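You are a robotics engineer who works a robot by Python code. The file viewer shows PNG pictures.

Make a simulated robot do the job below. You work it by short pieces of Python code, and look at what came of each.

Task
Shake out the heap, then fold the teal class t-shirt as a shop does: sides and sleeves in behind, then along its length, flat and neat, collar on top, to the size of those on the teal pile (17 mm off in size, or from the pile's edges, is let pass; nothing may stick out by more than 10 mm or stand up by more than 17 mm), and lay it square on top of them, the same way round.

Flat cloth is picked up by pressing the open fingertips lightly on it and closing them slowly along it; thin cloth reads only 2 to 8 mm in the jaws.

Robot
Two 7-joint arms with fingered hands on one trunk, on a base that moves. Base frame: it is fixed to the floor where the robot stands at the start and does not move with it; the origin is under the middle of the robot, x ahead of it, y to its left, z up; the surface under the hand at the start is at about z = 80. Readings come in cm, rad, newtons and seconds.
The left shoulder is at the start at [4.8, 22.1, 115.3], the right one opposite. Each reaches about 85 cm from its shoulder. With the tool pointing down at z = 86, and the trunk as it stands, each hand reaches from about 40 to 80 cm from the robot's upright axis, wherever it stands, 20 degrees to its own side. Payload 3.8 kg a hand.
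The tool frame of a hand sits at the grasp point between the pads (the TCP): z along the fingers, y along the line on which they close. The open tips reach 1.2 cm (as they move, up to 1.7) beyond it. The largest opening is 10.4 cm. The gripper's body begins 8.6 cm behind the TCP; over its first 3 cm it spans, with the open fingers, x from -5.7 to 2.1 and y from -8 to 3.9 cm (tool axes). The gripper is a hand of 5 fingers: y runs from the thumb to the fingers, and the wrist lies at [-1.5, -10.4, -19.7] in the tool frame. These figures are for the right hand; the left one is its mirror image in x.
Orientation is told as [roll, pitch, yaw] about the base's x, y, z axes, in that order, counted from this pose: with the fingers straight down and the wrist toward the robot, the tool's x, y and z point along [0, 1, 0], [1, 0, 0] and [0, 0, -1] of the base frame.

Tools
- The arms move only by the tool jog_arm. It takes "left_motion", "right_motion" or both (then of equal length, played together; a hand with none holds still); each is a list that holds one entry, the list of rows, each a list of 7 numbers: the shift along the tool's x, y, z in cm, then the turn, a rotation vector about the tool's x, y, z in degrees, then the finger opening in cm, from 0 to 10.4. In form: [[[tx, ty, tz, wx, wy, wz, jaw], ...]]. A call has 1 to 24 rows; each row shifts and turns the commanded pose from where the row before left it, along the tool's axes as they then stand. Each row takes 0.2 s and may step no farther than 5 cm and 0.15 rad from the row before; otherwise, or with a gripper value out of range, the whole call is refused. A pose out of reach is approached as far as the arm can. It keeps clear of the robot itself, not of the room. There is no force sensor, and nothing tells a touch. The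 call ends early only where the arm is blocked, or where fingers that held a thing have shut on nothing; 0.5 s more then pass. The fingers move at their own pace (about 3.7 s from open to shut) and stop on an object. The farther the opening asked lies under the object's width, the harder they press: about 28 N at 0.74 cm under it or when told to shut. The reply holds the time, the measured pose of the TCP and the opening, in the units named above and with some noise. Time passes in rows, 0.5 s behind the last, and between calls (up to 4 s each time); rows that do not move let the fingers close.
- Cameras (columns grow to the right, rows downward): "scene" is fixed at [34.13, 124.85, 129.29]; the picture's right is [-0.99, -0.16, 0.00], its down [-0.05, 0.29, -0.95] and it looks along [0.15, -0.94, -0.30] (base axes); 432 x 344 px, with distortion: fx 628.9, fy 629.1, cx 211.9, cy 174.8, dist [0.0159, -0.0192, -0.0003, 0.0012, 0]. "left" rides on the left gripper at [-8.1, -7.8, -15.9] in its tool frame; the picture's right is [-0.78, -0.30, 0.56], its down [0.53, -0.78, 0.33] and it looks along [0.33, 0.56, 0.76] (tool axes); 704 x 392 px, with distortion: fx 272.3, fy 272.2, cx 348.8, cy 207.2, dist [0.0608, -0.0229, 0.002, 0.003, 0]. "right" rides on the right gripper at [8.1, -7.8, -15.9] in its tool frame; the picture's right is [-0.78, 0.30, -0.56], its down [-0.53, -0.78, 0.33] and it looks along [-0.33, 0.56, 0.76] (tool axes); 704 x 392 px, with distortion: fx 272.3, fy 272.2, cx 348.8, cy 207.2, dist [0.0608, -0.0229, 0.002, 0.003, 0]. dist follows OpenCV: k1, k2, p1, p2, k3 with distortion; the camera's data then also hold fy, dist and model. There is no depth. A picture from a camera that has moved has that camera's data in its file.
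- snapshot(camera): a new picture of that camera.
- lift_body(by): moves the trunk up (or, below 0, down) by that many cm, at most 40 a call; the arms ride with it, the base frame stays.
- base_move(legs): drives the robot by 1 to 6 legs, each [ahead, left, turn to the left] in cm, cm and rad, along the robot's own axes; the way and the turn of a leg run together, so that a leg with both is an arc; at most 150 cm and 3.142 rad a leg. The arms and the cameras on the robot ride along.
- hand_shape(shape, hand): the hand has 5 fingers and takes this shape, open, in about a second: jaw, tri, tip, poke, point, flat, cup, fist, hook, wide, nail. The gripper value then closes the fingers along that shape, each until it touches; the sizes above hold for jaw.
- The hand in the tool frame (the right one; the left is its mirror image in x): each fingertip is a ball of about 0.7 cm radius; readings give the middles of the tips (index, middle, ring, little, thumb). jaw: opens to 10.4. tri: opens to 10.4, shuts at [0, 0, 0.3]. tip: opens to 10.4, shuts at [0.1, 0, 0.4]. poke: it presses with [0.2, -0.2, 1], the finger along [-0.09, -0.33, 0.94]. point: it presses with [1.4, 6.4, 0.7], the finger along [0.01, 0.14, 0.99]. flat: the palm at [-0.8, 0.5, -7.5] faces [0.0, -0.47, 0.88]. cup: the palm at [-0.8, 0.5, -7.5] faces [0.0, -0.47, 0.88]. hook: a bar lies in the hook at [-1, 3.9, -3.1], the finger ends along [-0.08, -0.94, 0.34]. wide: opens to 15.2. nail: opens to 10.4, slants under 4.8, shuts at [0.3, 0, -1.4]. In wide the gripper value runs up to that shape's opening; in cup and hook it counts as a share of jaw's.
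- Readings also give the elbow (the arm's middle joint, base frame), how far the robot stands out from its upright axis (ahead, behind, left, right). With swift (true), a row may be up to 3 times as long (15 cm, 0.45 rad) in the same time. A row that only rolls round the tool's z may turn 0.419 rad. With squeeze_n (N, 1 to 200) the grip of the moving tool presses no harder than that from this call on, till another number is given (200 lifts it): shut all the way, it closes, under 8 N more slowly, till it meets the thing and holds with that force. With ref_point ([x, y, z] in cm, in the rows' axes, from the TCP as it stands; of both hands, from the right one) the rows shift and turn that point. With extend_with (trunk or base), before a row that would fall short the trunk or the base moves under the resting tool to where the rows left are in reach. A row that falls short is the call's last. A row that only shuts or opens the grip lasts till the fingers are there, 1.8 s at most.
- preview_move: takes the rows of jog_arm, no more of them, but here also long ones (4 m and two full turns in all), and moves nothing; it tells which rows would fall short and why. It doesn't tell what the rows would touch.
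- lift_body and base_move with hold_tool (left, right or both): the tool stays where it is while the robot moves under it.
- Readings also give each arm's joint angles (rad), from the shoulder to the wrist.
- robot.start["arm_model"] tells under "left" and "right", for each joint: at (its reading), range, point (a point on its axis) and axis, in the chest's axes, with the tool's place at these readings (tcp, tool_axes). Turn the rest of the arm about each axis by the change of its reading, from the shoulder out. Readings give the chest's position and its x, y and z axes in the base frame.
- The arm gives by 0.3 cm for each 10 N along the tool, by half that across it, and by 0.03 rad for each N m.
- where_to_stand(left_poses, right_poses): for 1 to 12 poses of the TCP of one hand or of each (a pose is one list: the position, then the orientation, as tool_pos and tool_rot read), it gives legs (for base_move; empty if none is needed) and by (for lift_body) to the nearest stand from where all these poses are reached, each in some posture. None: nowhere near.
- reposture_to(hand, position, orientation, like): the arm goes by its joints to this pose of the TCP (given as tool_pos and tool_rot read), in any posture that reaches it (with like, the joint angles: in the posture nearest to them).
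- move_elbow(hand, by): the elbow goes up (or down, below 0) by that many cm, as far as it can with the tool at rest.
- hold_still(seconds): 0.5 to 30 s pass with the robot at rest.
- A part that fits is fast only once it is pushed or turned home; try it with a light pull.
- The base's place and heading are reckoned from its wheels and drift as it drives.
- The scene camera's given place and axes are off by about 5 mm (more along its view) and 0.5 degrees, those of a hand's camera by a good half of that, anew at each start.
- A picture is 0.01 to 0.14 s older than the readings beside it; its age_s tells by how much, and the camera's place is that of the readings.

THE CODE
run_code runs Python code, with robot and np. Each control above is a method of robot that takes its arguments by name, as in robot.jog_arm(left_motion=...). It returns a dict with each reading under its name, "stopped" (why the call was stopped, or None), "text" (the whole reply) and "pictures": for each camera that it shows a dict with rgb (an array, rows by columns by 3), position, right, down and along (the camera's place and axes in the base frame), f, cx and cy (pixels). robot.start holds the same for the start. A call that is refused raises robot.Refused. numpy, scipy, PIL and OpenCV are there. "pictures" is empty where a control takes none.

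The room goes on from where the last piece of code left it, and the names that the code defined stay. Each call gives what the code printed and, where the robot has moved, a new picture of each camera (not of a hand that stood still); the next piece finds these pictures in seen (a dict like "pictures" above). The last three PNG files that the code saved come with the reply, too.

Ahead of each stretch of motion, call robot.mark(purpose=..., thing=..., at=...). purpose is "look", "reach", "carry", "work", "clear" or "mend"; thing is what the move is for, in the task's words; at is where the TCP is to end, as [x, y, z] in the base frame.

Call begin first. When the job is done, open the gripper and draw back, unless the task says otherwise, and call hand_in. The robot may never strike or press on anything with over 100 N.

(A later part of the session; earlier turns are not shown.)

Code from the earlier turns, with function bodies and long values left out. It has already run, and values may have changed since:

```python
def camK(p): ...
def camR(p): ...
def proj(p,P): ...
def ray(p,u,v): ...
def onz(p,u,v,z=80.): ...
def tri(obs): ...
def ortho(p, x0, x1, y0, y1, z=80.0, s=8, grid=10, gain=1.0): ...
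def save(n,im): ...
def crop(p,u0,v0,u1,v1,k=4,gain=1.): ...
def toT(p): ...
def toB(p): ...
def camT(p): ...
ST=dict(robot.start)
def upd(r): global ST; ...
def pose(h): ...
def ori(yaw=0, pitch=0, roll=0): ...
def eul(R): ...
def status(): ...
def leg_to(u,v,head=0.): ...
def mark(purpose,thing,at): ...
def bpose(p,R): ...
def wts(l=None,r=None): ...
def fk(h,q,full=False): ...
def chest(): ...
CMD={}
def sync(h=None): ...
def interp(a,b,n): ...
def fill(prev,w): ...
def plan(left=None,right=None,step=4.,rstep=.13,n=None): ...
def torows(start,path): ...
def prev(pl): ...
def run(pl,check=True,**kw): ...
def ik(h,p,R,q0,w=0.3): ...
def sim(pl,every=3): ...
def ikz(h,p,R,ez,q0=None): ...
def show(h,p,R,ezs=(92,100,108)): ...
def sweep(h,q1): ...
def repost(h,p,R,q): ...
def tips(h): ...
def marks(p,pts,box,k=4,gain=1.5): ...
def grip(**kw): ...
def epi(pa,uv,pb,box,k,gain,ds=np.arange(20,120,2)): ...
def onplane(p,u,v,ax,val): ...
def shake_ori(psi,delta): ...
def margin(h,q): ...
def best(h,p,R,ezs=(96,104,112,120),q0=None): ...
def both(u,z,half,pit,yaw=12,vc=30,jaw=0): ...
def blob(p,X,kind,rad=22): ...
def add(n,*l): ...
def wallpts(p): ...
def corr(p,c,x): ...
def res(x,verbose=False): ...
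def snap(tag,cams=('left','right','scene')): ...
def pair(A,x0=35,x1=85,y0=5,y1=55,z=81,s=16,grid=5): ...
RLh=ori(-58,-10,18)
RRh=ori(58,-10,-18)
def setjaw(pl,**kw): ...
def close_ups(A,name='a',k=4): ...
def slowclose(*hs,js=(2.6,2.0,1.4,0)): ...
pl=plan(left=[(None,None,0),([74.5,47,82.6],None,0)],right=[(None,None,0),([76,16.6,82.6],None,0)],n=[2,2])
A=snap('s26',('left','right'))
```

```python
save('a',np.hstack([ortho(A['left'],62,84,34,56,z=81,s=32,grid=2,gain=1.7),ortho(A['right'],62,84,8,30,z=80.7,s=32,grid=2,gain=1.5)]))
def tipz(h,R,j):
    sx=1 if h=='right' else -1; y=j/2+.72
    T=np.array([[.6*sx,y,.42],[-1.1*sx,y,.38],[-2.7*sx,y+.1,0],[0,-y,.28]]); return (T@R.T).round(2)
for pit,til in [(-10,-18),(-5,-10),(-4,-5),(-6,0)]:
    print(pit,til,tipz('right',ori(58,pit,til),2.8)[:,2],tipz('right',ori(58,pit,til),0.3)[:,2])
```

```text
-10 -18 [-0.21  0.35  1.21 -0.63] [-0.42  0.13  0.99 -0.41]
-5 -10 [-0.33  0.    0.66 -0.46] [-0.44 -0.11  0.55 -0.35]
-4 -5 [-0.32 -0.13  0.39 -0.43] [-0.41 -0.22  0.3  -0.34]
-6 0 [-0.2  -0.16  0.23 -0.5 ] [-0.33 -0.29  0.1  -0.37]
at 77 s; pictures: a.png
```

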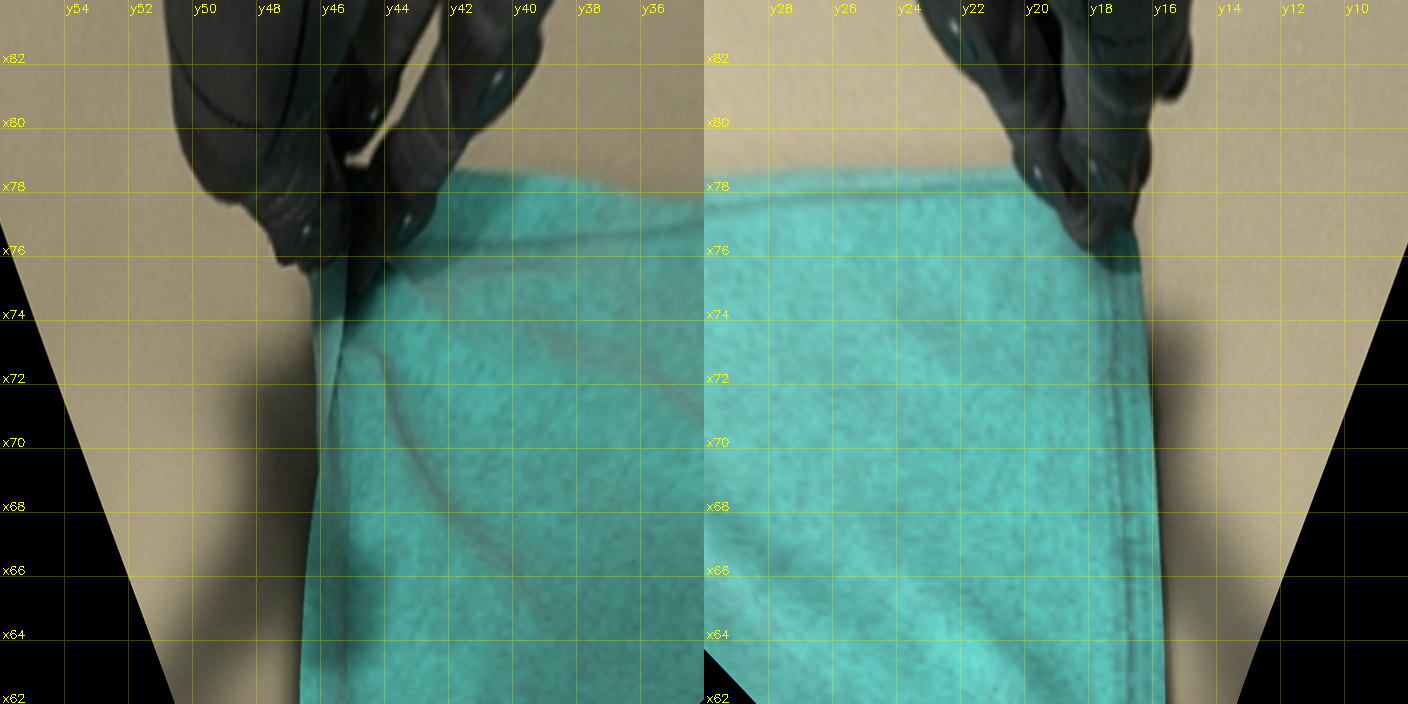

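```python
CMD['left']=(*CMD['left'][:2],0)
RR2=ori(52,-6,-8)
mark('mend','t-shirt',[75.5,18.0,81.0])
pl=plan(right=[([75.5,17.6,82.7],RR2,3.0),([75.5,18.0,80.95],RR2,3.0)],n=[5,3]); setjaw(pl,right=3.0)
run(pl); print(tips('right').round(2))
A=snap('s27',('right',)); close_ups(A,'a')
slowclose('right',js=(2.5,2.0,1.5,1.0,0,0,0,0)); print(tips('right').round(2))
A=snap('s28',('right',)); close_ups(A,'b')
```

```text
preview 8 rows: ok
right err [-0.03 -0.    0.52] 0.2 tips [[0.55, 2.22, 0.32], [-1.09, 2.17, 0.41], [-2.85, 2.2, 0.05], [-4.22, 2.33, -1.14], [-0.02, -2.36, 0.36]]
left [74.46 46.95 82.62] rpy [ 18.1 -10.1 -58.2] open 0.1 elbow [32. 66. 97.] q [1.066, 0.639, -0.77, 1.281, 1.265, -0.88, -0.815]
right [75.47 18.   81.47] rpy [-8.1 -5.9 52.1] open 3.07 elbow [37. -4. 99.] q [1.222, 0.414, -0.916, 1.075, 1.182, -0.941, -0.546]
base [ 5.6 28. ] 0.003 chest [  7.7  27.9 111.7] t 79.6 stopped None
[[76.46 20.08 81.31]
 [77.71 19.02 81.44]
 [79.03 17.96 82.05]
 [79.96 17.22 83.42]
 [74.11 16.13 80.88]]
right err [0.02 0.03 0.23] 0.3 tips [[0.84, 0.52, 0.24], [-1.12, 0.86, 0.14], [-2.8, 0.41, 0.09], [-4.18, 0.73, -1.24], [0.01, 0.3, -0.24]]
left [74.52 46.96 82.61] rpy [ 18.  -10.1 -58.2] open 0.1 elbow [32. 66. 97.] q [1.066, 0.639, -0.77, 1.283, 1.265, -0.881, -0.813]
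right [75.52 18.03 81.18] rpy [-8.1 -6.2 52.1] open 0.55 elbow [36. -4. 98.] q [1.215, 0.414, -0.915, 1.077, 1.183, -0.932, -0.55]
base [ 5.6 28. ] 0.003 chest [  7.8  27.9 111.8] t 82.2 stopped None
[[75.23 18.95 80.88]
 [76.93 18.01 81.29]
 [77.95 16.61 81.53]
 [78.97 16.01 83.07]
 [75.65 18.27 81.45]]
at 82 s; pictures: scene, right, a.png, b.png
```

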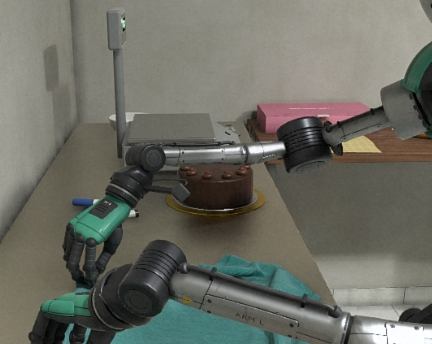

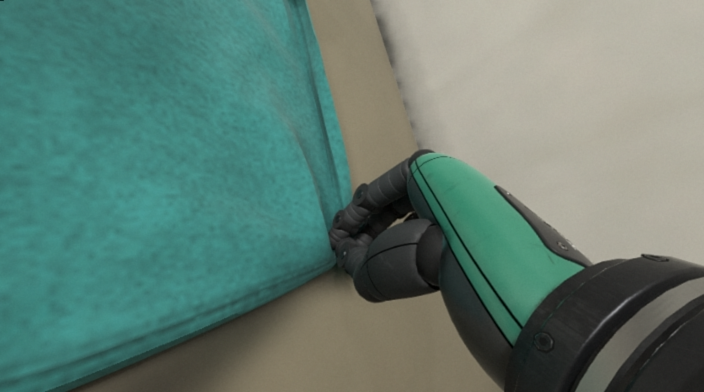

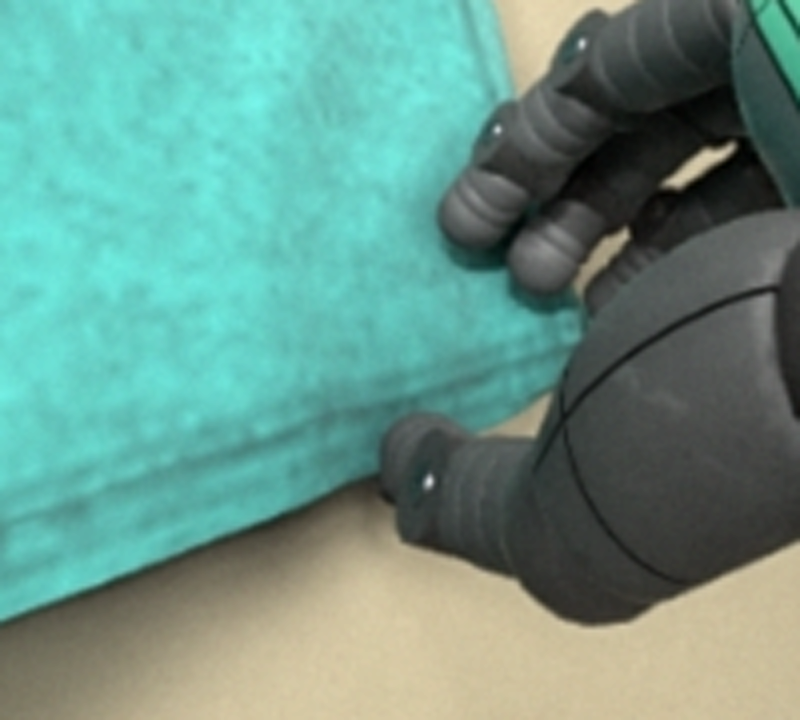

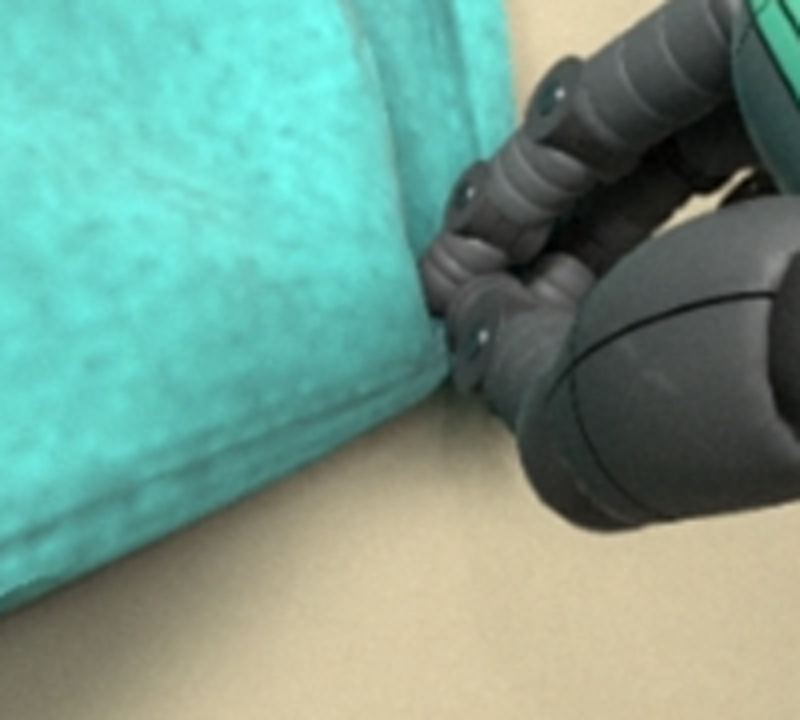

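```python
pl=plan(right=[([76,17.8,82.8],None,0)],n=[3])
run(pl)
A=snap('s29',('right','scene')); close_ups(A,'a'); save('b',crop(A['scene'],40,220,180,320,8,1.6))
```

```text
preview 3 rows: ok
right err [-0.01 -0.    0.  ] 0.2 tips [[0.64, 0.42, 0.32], [-1.2, 0.96, 0.47], [-2.74, 0.12, 0.06], [-4.21, 0.42, -1.14], [-0.21, 0.44, -0.2]]
left [74.56 46.96 82.58] rpy [ 18.  -10.1 -58.2] open 0.1 elbow [32. 66. 97.] q [1.066, 0.639, -0.77, 1.283, 1.265, -0.881, -0.813]
right [75.99 17.8  82.8 ] rpy [-8.  -5.9 52.1] open 0.12 elbow [37. -4. 99.] q [1.246, 0.41, -0.906, 1.065, 1.189, -0.967, -0.552]
base [ 5.6 28. ] 0.003 chest [  7.8  27.9 111.7] t 84.0 stopped None
at 84 s; pictures: scene, right, a.png, b.png
```

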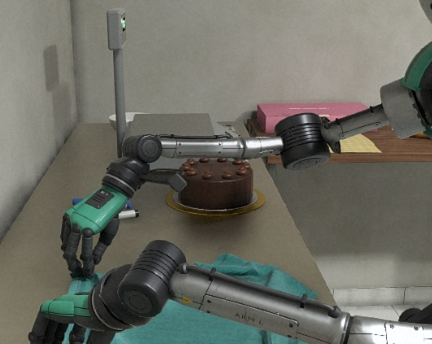

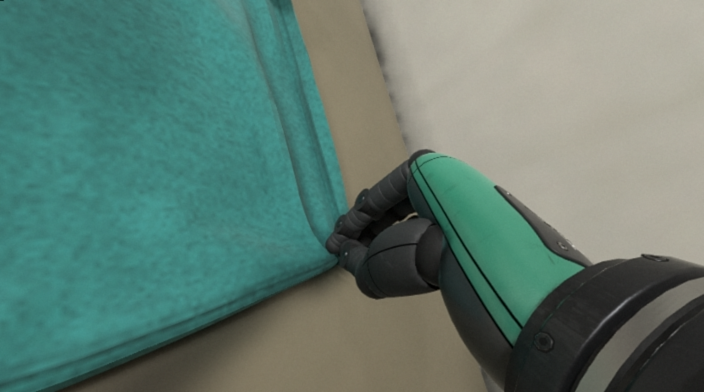

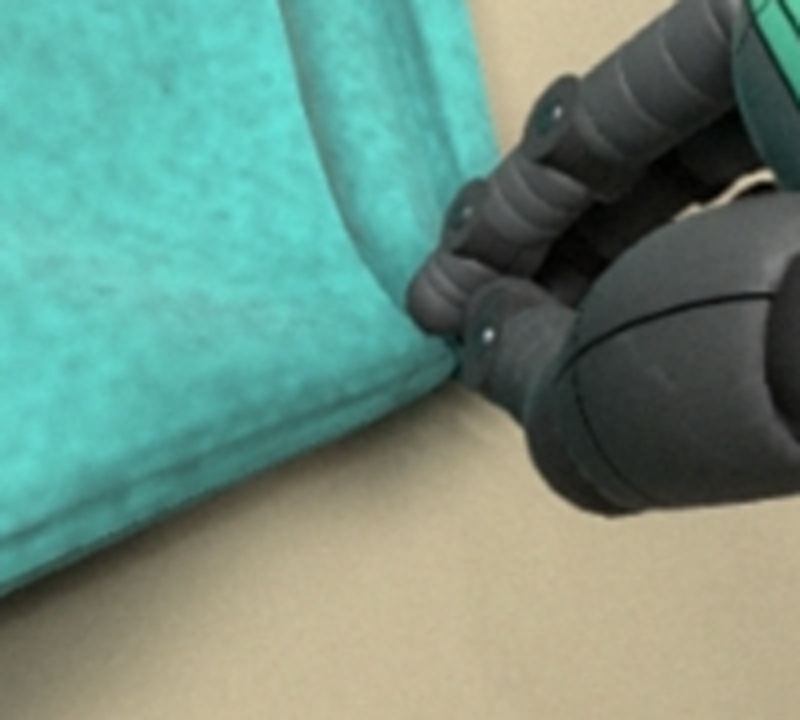

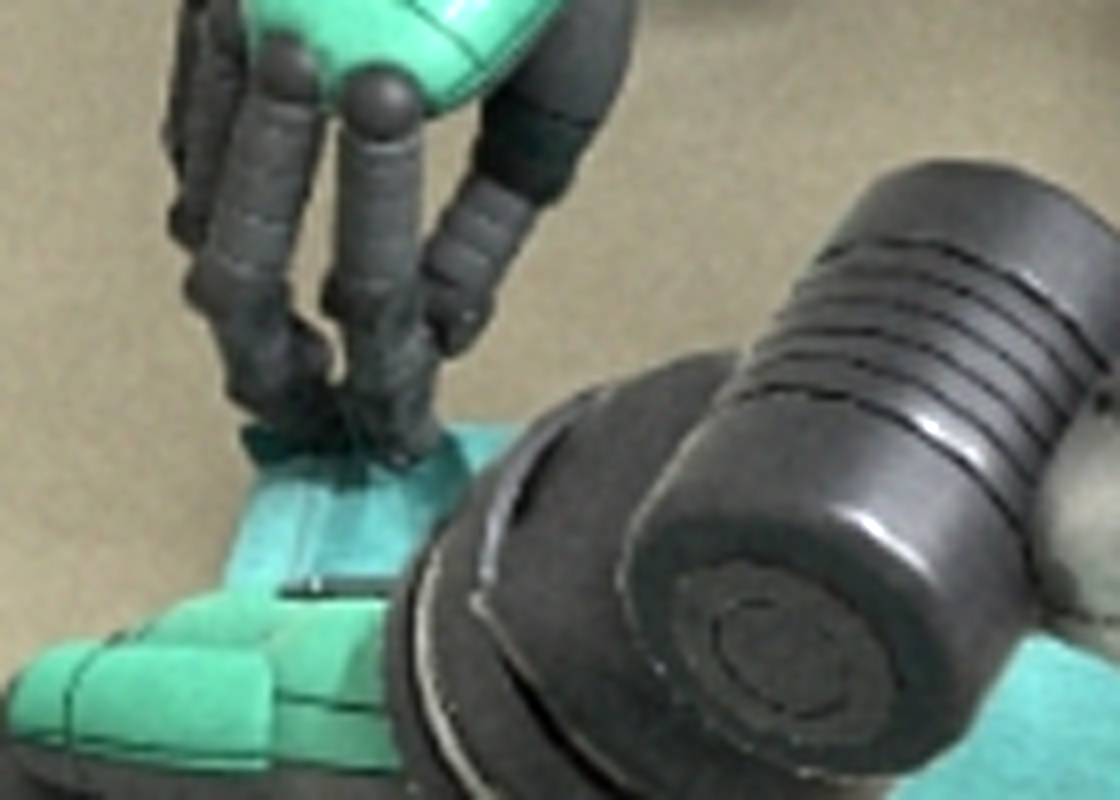

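```python
mark('work','t-shirt',[83,46.6,82.3])
pl=plan(left=[([83,46.4,82.5],ori(-50,-16,20),0)],right=[([83,17,82.6],ori(48,-14,-18),0)],step=1.3)
sim(pl,7)
if prev(pl):
    run(pl,check=False)
    A=snap('s30')
    save('a',crop(A['scene'],0,200,340,344,4,1.6))
    save('b',pair(A,40,90,5,55))
```

```text
left 6 [83. 46. 82.] e0.00 [ 1.21  0.4  -0.76  0.84  1.25 -0.7  -0.93] elb [37. 59. 99.] wr [69. 55. 98.]
right 6 [83. 17. 83.] e0.00 [ 1.28  0.29 -0.9   0.82  1.11 -0.68 -0.64] elb [ 38.  -0. 100.] wr [70.  9. 99.]
preview 7 rows: ok
left err [ 0.06 -0.04  0.04] 0.2 tips [[-0.94, 1.09, 0.51], [1.22, 0.59, 0.29], [2.66, 0.3, 0.1], [4.21, 0.52, -1.18], [-0.22, 0.44, -0.2]]
right err [ 0.01 -0.04  0.06] 0.2 tips [[0.63, 0.34, 0.31], [-1.2, 0.96, 0.47], [-2.74, 0.12, 0.06], [-4.25, 0.37, -1.14], [-0.21, 0.44, -0.2]]
left [83.06 46.36 82.54] rpy [ 19.9 -16.1 -50. ] open 0.07 elbow [36. 59. 98.] q [1.21, 0.391, -0.742, 0.836, 1.239, -0.707, -0.929]
right [83.01 16.96 82.66] rpy [-17.9 -14.   47.8] open 0.05 elbow [38. -0. 99.] q [1.278, 0.291, -0.887, 0.822, 1.094, -0.688, -0.642]
base [ 5.6 28. ] 0.004 chest [  7.8  27.9 111.7] t 86.1 stopped None
at 86 s; pictures: scene, right, left, a.png, b.png
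```

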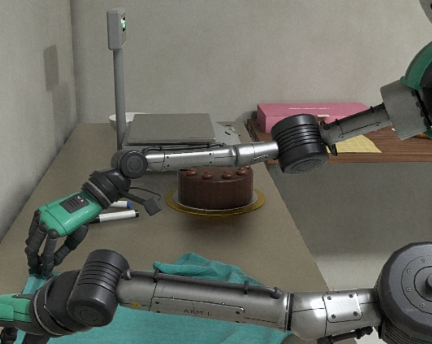

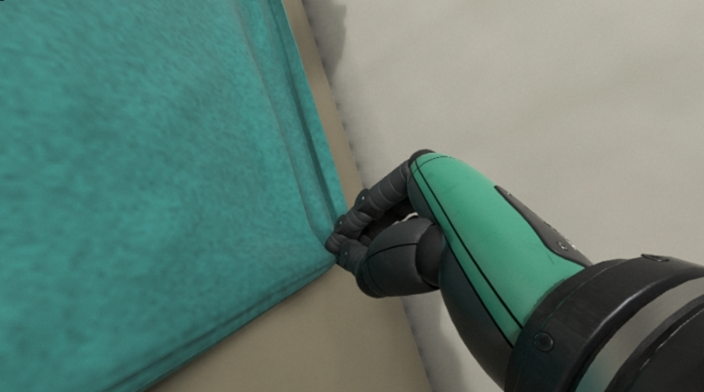

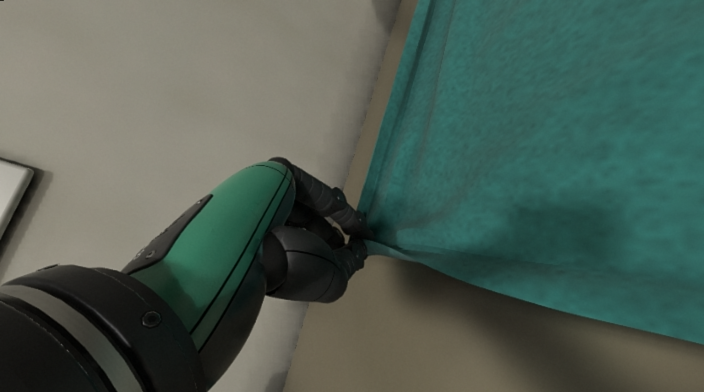

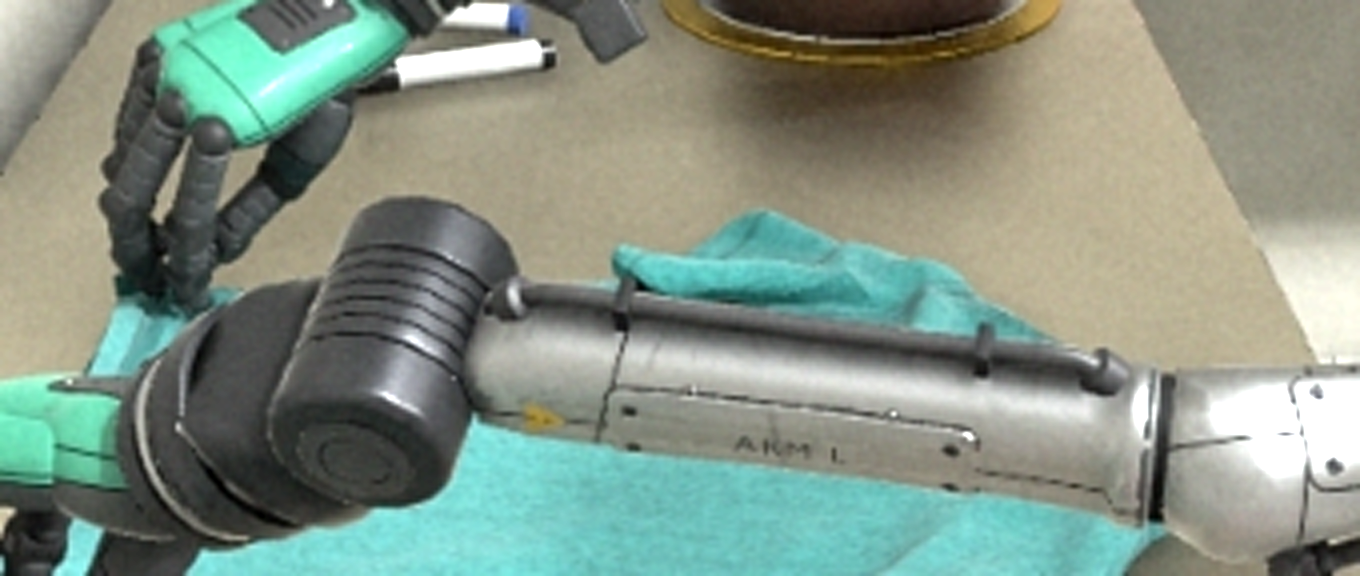

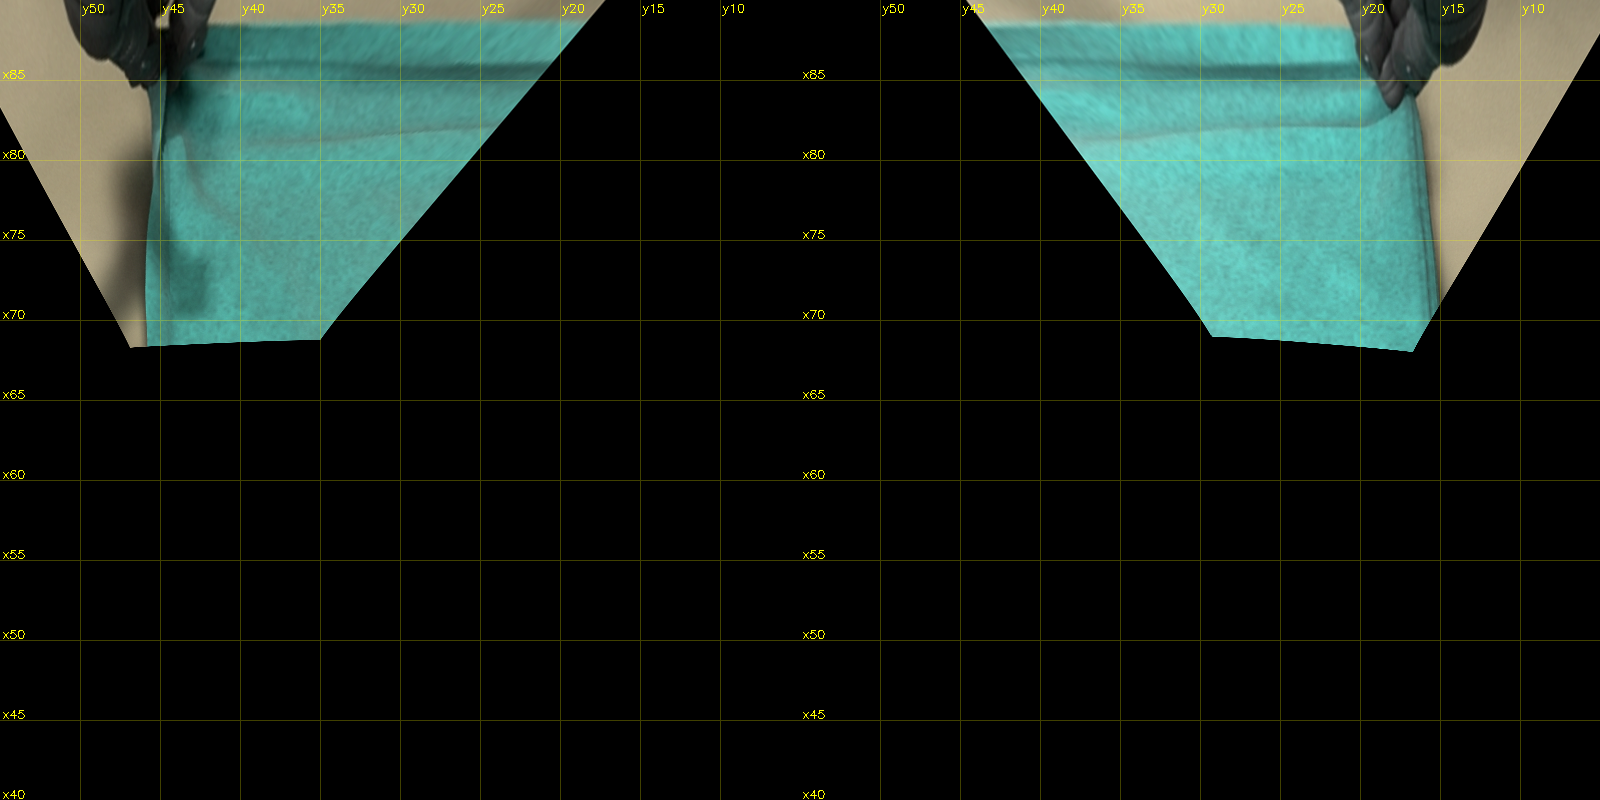

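```python
mark('reach','sleeve',[53,24,104])
run(plan(left=[([83,46.4,81.9],None,0)],right=[([83,16.8,81.8],None,0)]),check=False)
grip(right=3.2)
pl=plan(right=[([81,16,87],None,3.2),([66,17,99],ori(35,0,-8),3.6),([52,22,106],ori(25,8,0),3.6)],step=[3,4.5,4.5])
if prev(pl):
    run(pl,check=False)
    A=snap('s31')
    save('a',ortho(A['right'],38,92,4,60,z=80.8,s=20,grid=5,gain=1.4))
    save('b',crop(A['right'],0,0,344,330,4,1.5))
```

```text
left err [0.   0.   0.05] 0.1 tips [[-0.94, 1.09, 0.51], [1.22, 0.59, 0.29], [2.66, 0.3, 0.1], [4.21, 0.52, -1.18], [-0.22, 0.44, -0.2]]
right err [ 0.01 -0.06 -0.02] 0.1 tips [[0.62, 0.41, 0.38], [-1.2, 0.96, 0.47], [-2.74, 0.12, 0.06], [-4.25, 0.37, -1.14], [-0.21, 0.44, -0.2]]
left [83.   46.4  81.95] rpy [ 20.  -16.1 -50. ] open 0.07 elbow [36. 59. 98.] q [1.201, 0.387, -0.74, 0.827, 1.244, -0.696, -0.942]
right [83.01 16.74 81.78] rpy [-17.9 -14.   47.9] open 0.05 elbow [38. -0. 99.] q [1.269, 0.284, -0.883, 0.801, 1.105, -0.674, -0.67]
base [ 5.6 28. ] 0.003 chest [  7.8  27.9 111.7] t 87.0 stopped None
right err [ 0.01 -0.05  0.08] 0.2 tips [[0.59, 2.31, 0.41], [-1.11, 2.31, 0.43], [-2.83, 2.42, 0.03], [-4.32, 2.47, -1.13], [0.01, -2.4, 0.27]]
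left [83.01 46.4  81.94] rpy [ 20.  -16.1 -50. ] open 0.07 elbow [36. 59. 98.] q [1.203, 0.386, -0.738, 0.824, 1.244, -0.696, -0.944]
right [83.01 16.75 81.88] rpy [-17.9 -13.9  47.8] open 3.17 elbow [38. -0. 99.] q [1.269, 0.284, -0.883, 0.801, 1.103, -0.674, -0.667]
base [ 5.6 28. ] 0.004 chest [  7.8  27.9 111.7] t 88.7 stopped None
preview 11 rows: ok
right err [ 0.08 -0.09 -0.03] 0.3 tips [[0.52, 2.55, 0.38], [-1.21, 2.44, 0.41], [-2.83, 2.61, 0.11], [-4.18, 2.69, -1.18], [-0.01, -2.58, 0.29]]
left [83.04 46.4  81.91] rpy [ 20.  -16.1 -50. ] open 0.07 elbow [36. 59. 98.] q [1.203, 0.386, -0.74, 0.827, 1.244, -0.698, -0.942]
right [ 52.08  21.91 105.97] rpy [ 0.2  7.9 24.9] open 3.72 elbow [ 37.  -9. 109.] q [1.599, 0.602, -0.908, 1.97, 1.271, -1.805, 0.761]
base [ 5.6 28. ] 0.003 chest [  7.8  27.9 111.7] t 92.0 stopped None
at 92 s; pictures: scene, right, left, a.png, b.png
```

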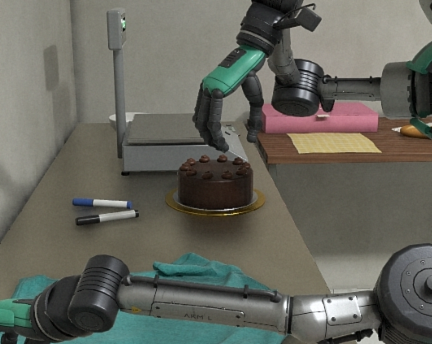

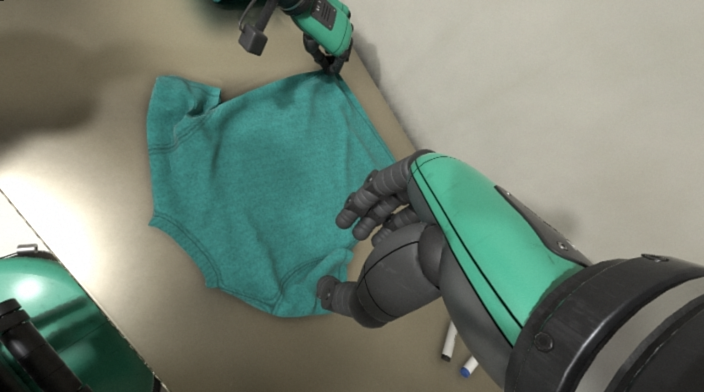

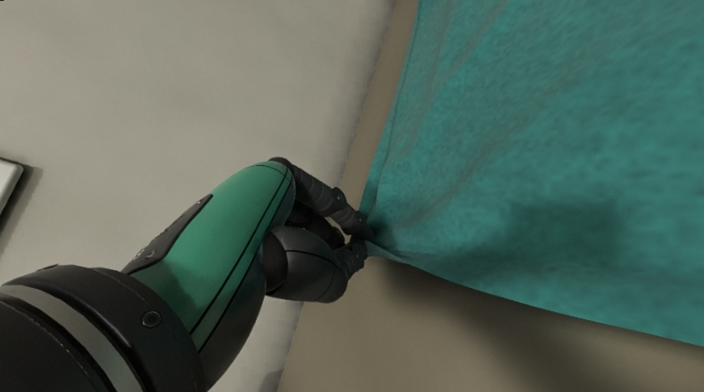

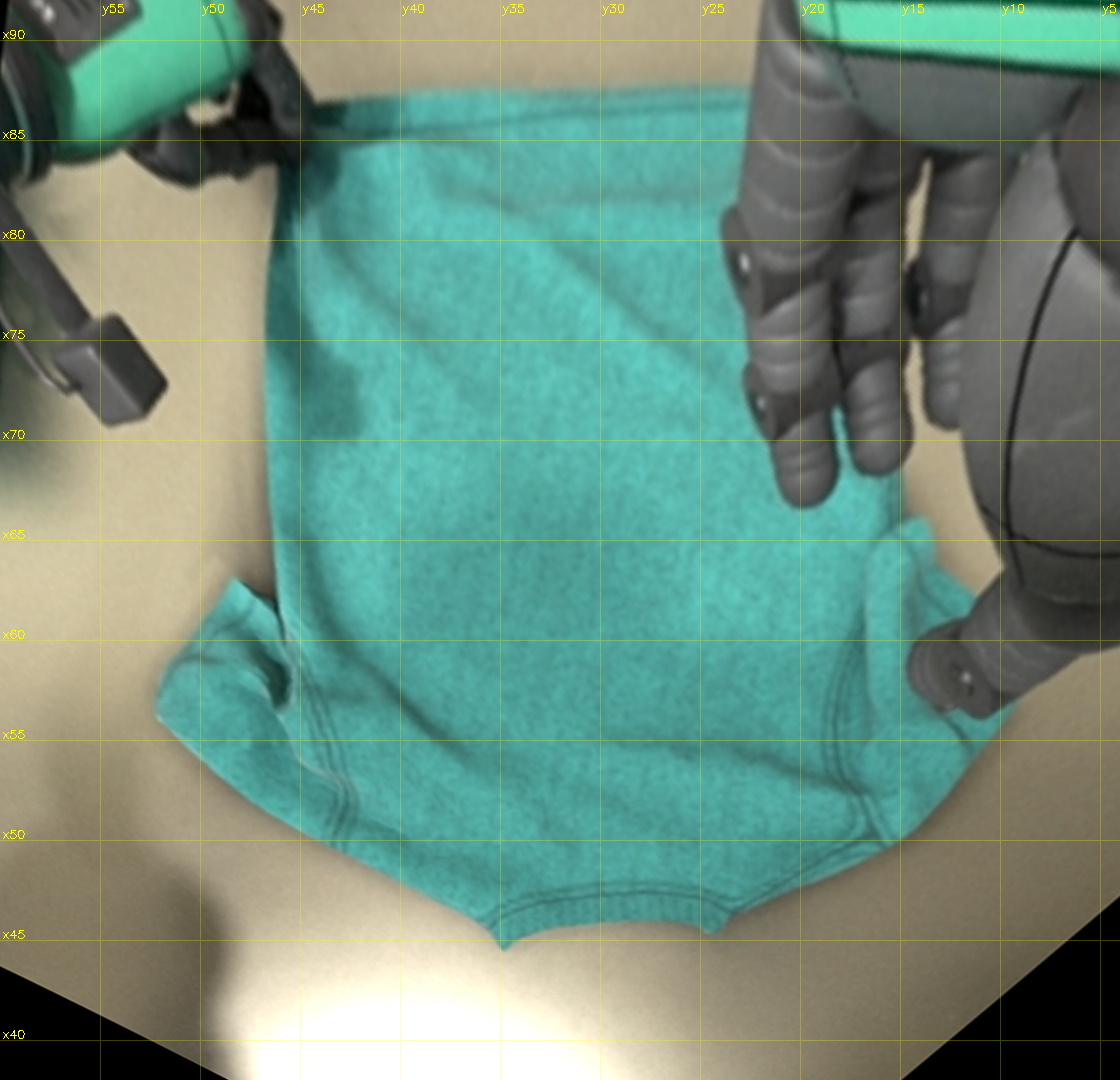

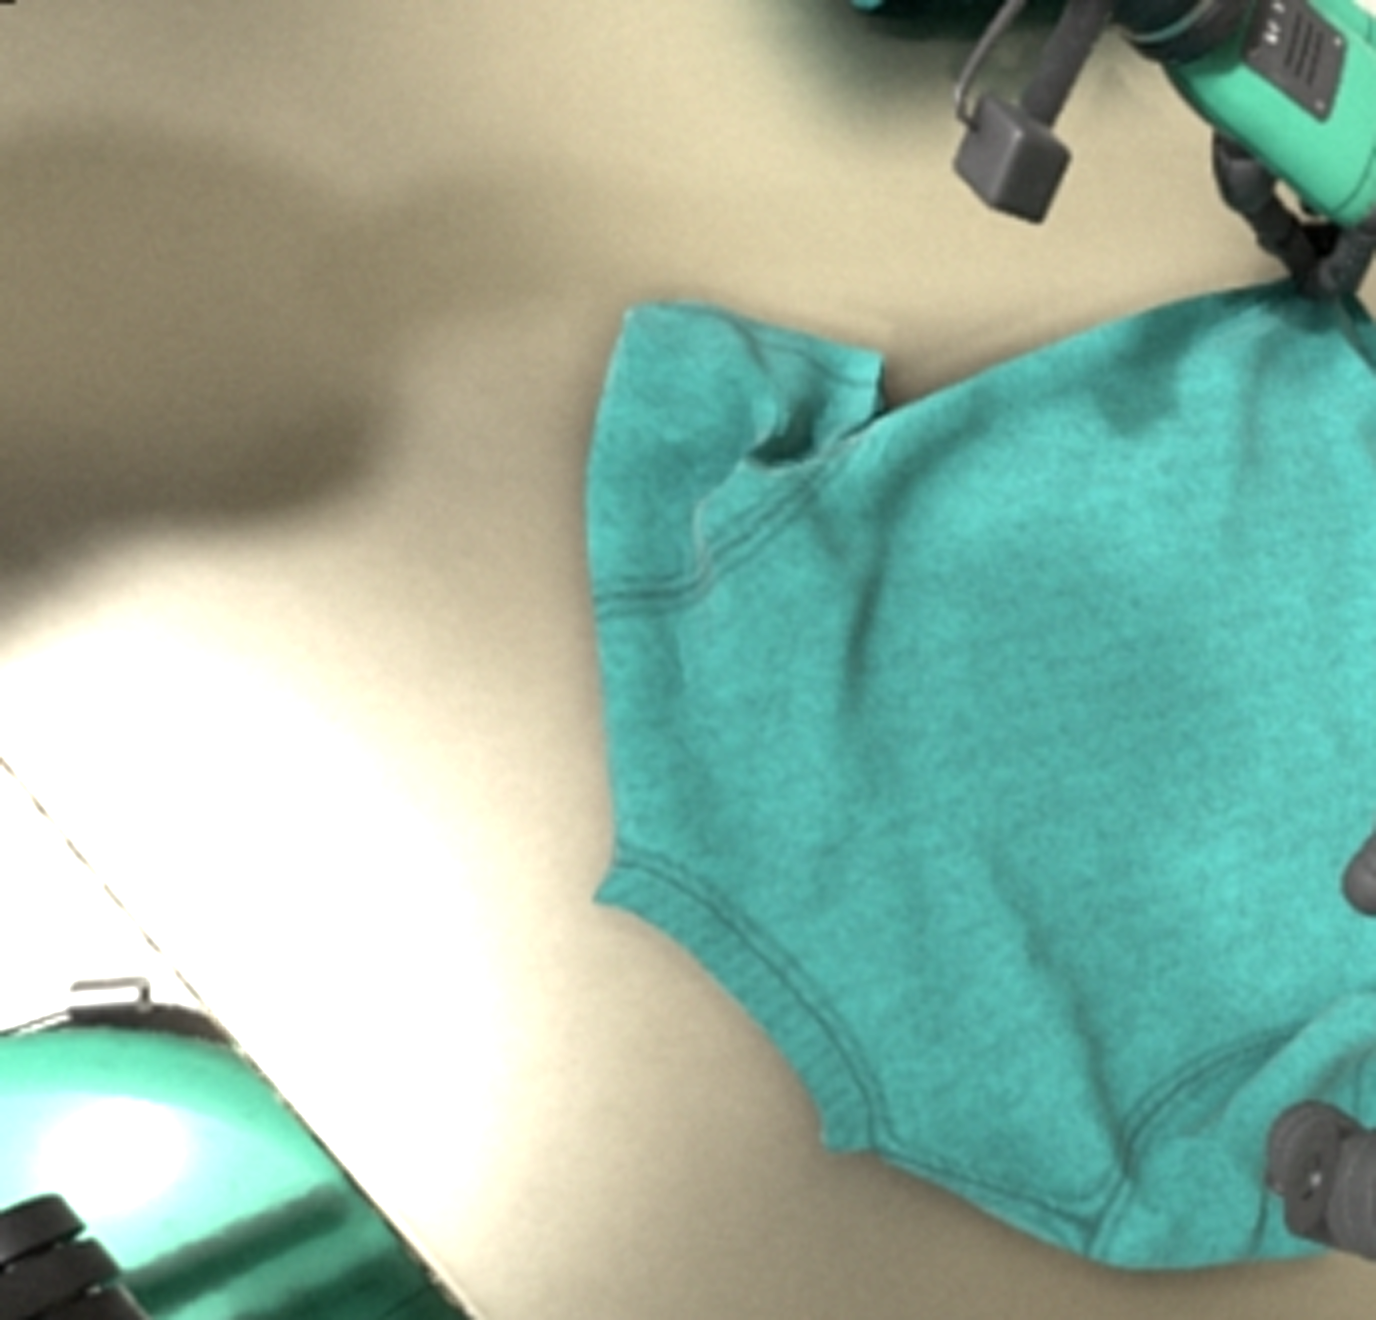

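```python
def body(h,p,R,el=None):
    sx=1 if h=='right' else -1; T=lambda x,y,z:p+R@np.array([x*sx,y,z])
    W=T(-1.5,-10.4,-19.7);S=[]
    def cap(a,b,r,n=6):
        for t in np.linspace(0,1,n): S.append(np.r_[a+(b-a)*t,r])
    cap(W,T(-1.5,-6.5,-15.8),5,3);cap(T(0,-4,-13),T(0.5,2.5,-8),1.9);cap(T(-4,-4,-13),T(-4,2.5,-8),1.9)
    cap(T(.6,3,-8),T(.6,3.5,-3),1.1);cap(T(-4.3,3,-8),T(-4.3,3.5,-3),1.1);cap(T(.6,3.5,-3),T(.6,1.5,.3),.9);cap(T(0,-4,-9),T(0,-2,0),1.5);cap(T(2,-8,-16),T(8.1,-7.8,-16.5),2.2,3)
    if el is not None: cap(np.array(el),W,3.8,10)
    return np.array(S)
def gap(a,b): return float((np.linalg.norm(a[:,None,:3]-b[None,:,:3],axis=2)-a[:,None,3]-b[None,:,3]).min())
bl=body('left',*CMD['left'][:2],toT(ST['left_elbow']))
for p,R in [([56.5,50.3,81.3],ori(55,0)),([56.5,50.3,81.3],ori(70,-5)),([55,47.5,85],ori(60,-3)),([54,44,87],ori(60,-3)),([53,36,93],ori(50,0))]:
    q,e,pts=ik('right',np.array(p,float),R,np.array(ST['right_joint angles']),.1)
    print(p,round(gap(bl,body('right',np.array(p),R,pts[3])),1),q.round(2),pts[3].round(0))
RRs=ori(60,-3,0)
pl=plan(right=[([53,36,93],ori(50,0),3.4),([54.5,46,85.5],RRs,3.4),([56.5,50.3,81.3],RRs,3.4)],step=4.5);prev(pl)
```

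```text
[56.5, 50.3, 81.3] 2.1 [ 1.33 -0.07 -1.35  1.23  0.9  -1.03  0.32] [ 38.  11. 100.]
[56.5, 50.3, 81.3] 2.0 [ 1.28 -0.03 -1.27  1.22  1.07 -0.94 -0.09] [38. 10. 98.]
[55, 47.5, 85] 2.3 [ 1.33  0.08 -1.29  1.46  0.95 -1.07  0.27] [ 39.   6. 100.]
[54, 44, 87] 3.4 [ 1.33  0.2  -1.26  1.63  0.97 -1.13  0.29] [ 39.   3. 100.]
[53, 36, 93] 10.0 [ 1.39  0.39 -1.15  1.88  1.02 -1.35  0.48] [ 38.  -3. 102.]
preview 10 rows: ok
at 92 s; pictures: scene
```

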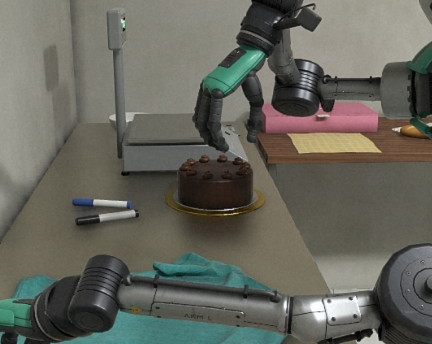

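```python
mark('reach','sleeve',[56.5,50.3,81.3])
pl=plan(right=[([53,36,93],ori(50,0),3.4),([54.5,46,85.5],RRs,3.4)],step=4.5); run(pl,check=False)
A=snap('s32',('right',))
save('a',ortho(A['right'],44,68,36,60,z=81,s=36,grid=2,gain=1.5))
save('b',crop(A['right'],100,100,400,392,4,1.6))
```

```text
right err [ 0.02 -0.04  0.04] 0.1 tips [[0.52, 2.55, 0.38], [-1.04, 2.43, 0.43], [-2.78, 2.46, 0.1], [-4.18, 2.69, -1.18], [0.03, -2.52, 0.33]]
left [83.04 46.37 81.94] rpy [ 20.  -16.1 -50. ] open 0.07 elbow [36. 59. 98.] q [1.203, 0.384, -0.738, 0.824, 1.244, -0.696, -0.946]
right [54.52 45.96 85.54] rpy [ 0.1 -3.  59.9] open 3.6 elbow [39.  5. 99.] q [1.307, 0.127, -1.26, 1.536, 0.934, -1.103, 0.271]
base [ 5.6 28. ] 0.003 chest [  7.8  27.9 111.7] t 94.3 stopped None
at 94 s; pictures: scene, right, a.png, b.png
```

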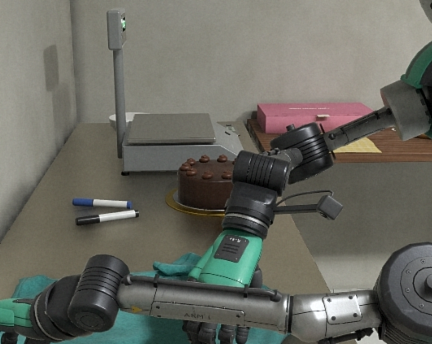

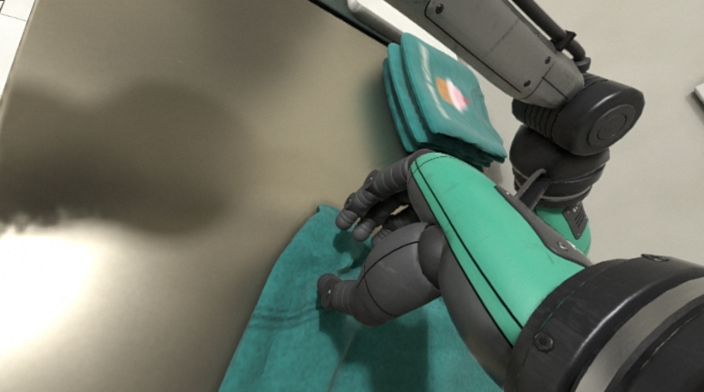

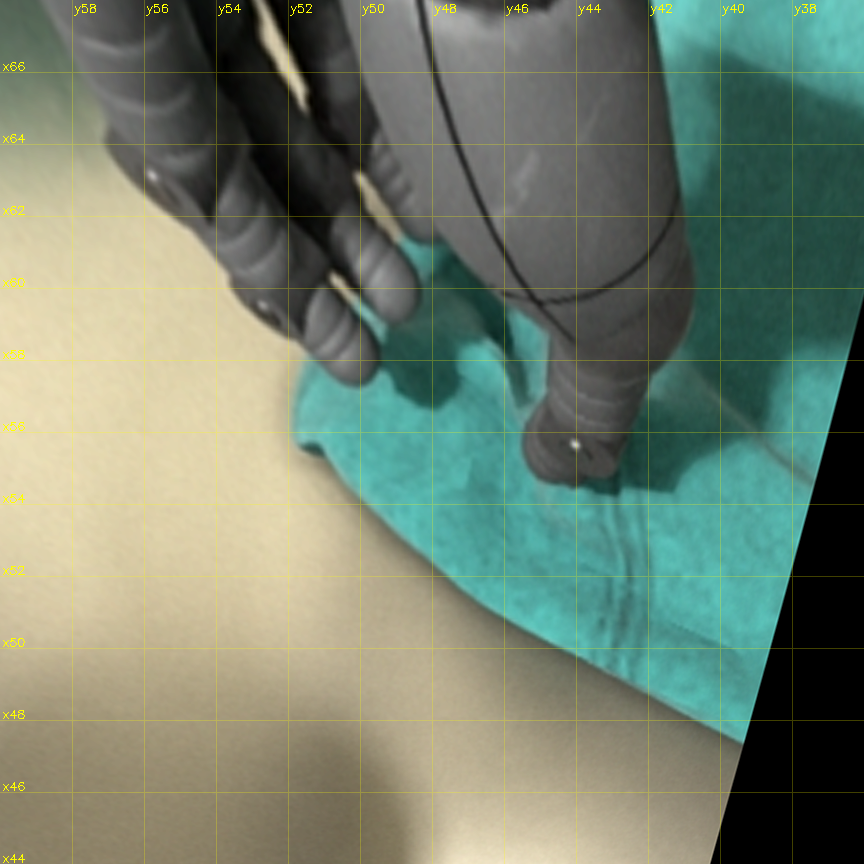

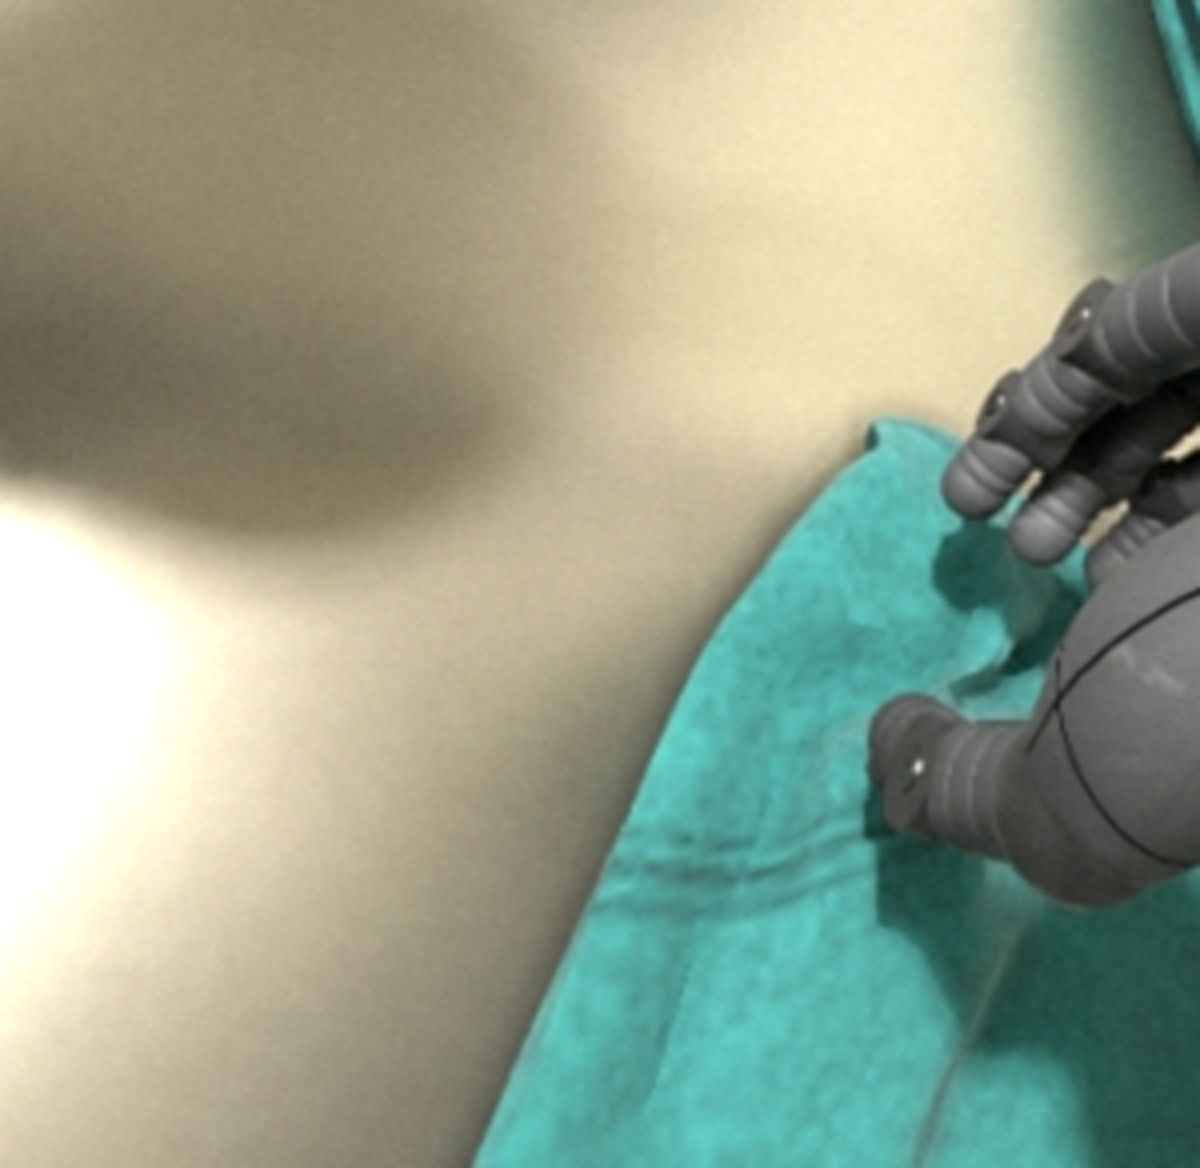

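```python
RRs=ori(60,0,0)
pl=plan(right=[([56.2,50.4,84],RRs,3.4),([56.3,50.5,81.05],RRs,3.4)],step=[2.5,1.1]); run(pl)
A=snap('s33',('right',)); close_ups(A,'a'); print(tips('right').round(2))
slowclose('right',js=(2.8,2.2,1.6,1.0,0,0,0,0)); print(tips('right').round(2))
A=snap('s34',('right',)); close_ups(A,'b')
```

```text
preview 5 rows: ok
right err [-0.01 -0.04  0.22] 0.1 tips [[0.52, 2.55, 0.38], [-1.04, 2.43, 0.43], [-2.78, 2.46, 0.1], [-4.18, 2.69, -1.18], [0.03, -2.52, 0.33]]
left [83.   46.38 81.97] rpy [ 20.  -16.1 -50. ] open 0.07 elbow [36. 59. 98.] q [1.203, 0.384, -0.738, 0.822, 1.246, -0.696, -0.946]
right [56.29 50.46 81.27] rpy [ 0.1  0.  60.1] open 3.6 elbow [ 39.  11. 102.] q [1.405, -0.061, -1.431, 1.203, 1.051, -0.956, 0.232]
base [ 5.6 28. ] 0.004 chest [  7.7  27.9 111.8] t 95.7 stopped None
[[57.11 52.93 80.89]
 [58.4  52.05 80.84]
 [59.93 51.21 81.17]
 [61.25 50.71 82.45]
 [55.01 48.29 80.94]]
right err [ 0.06 -0.01  0.14] 0.2 tips [[0.04, 1.37, 0.41], [-1.12, 0.91, 0.39], [-2.81, 0.47, 0.14], [-4.28, 0.87, -1.16], [0.17, -0.18, -0.13]]
left [83.03 46.39 81.93] rpy [ 20.  -16.1 -50. ] open 0.07 elbow [36. 59. 98.] q [1.203, 0.384, -0.738, 0.822, 1.246, -0.696, -0.946]
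right [56.36 50.49 81.19] rpy [ 0.1 -0.1 60.1] open 0.67 elbow [ 39.  10. 102.] q [1.403, -0.059, -1.431, 1.203, 1.047, -0.953, 0.232]
base [ 5.6 28. ] 0.003 chest [  7.8  27.9 111.8] t 98.6 stopped None
[[57.   51.7  80.78]
 [57.78 50.72 80.8 ]
 [59.03 49.5  81.05]
 [60.5  49.11 82.35]
 [56.12 50.42 81.32]]
at 99 s; pictures: scene, right, a.png, b.png
```

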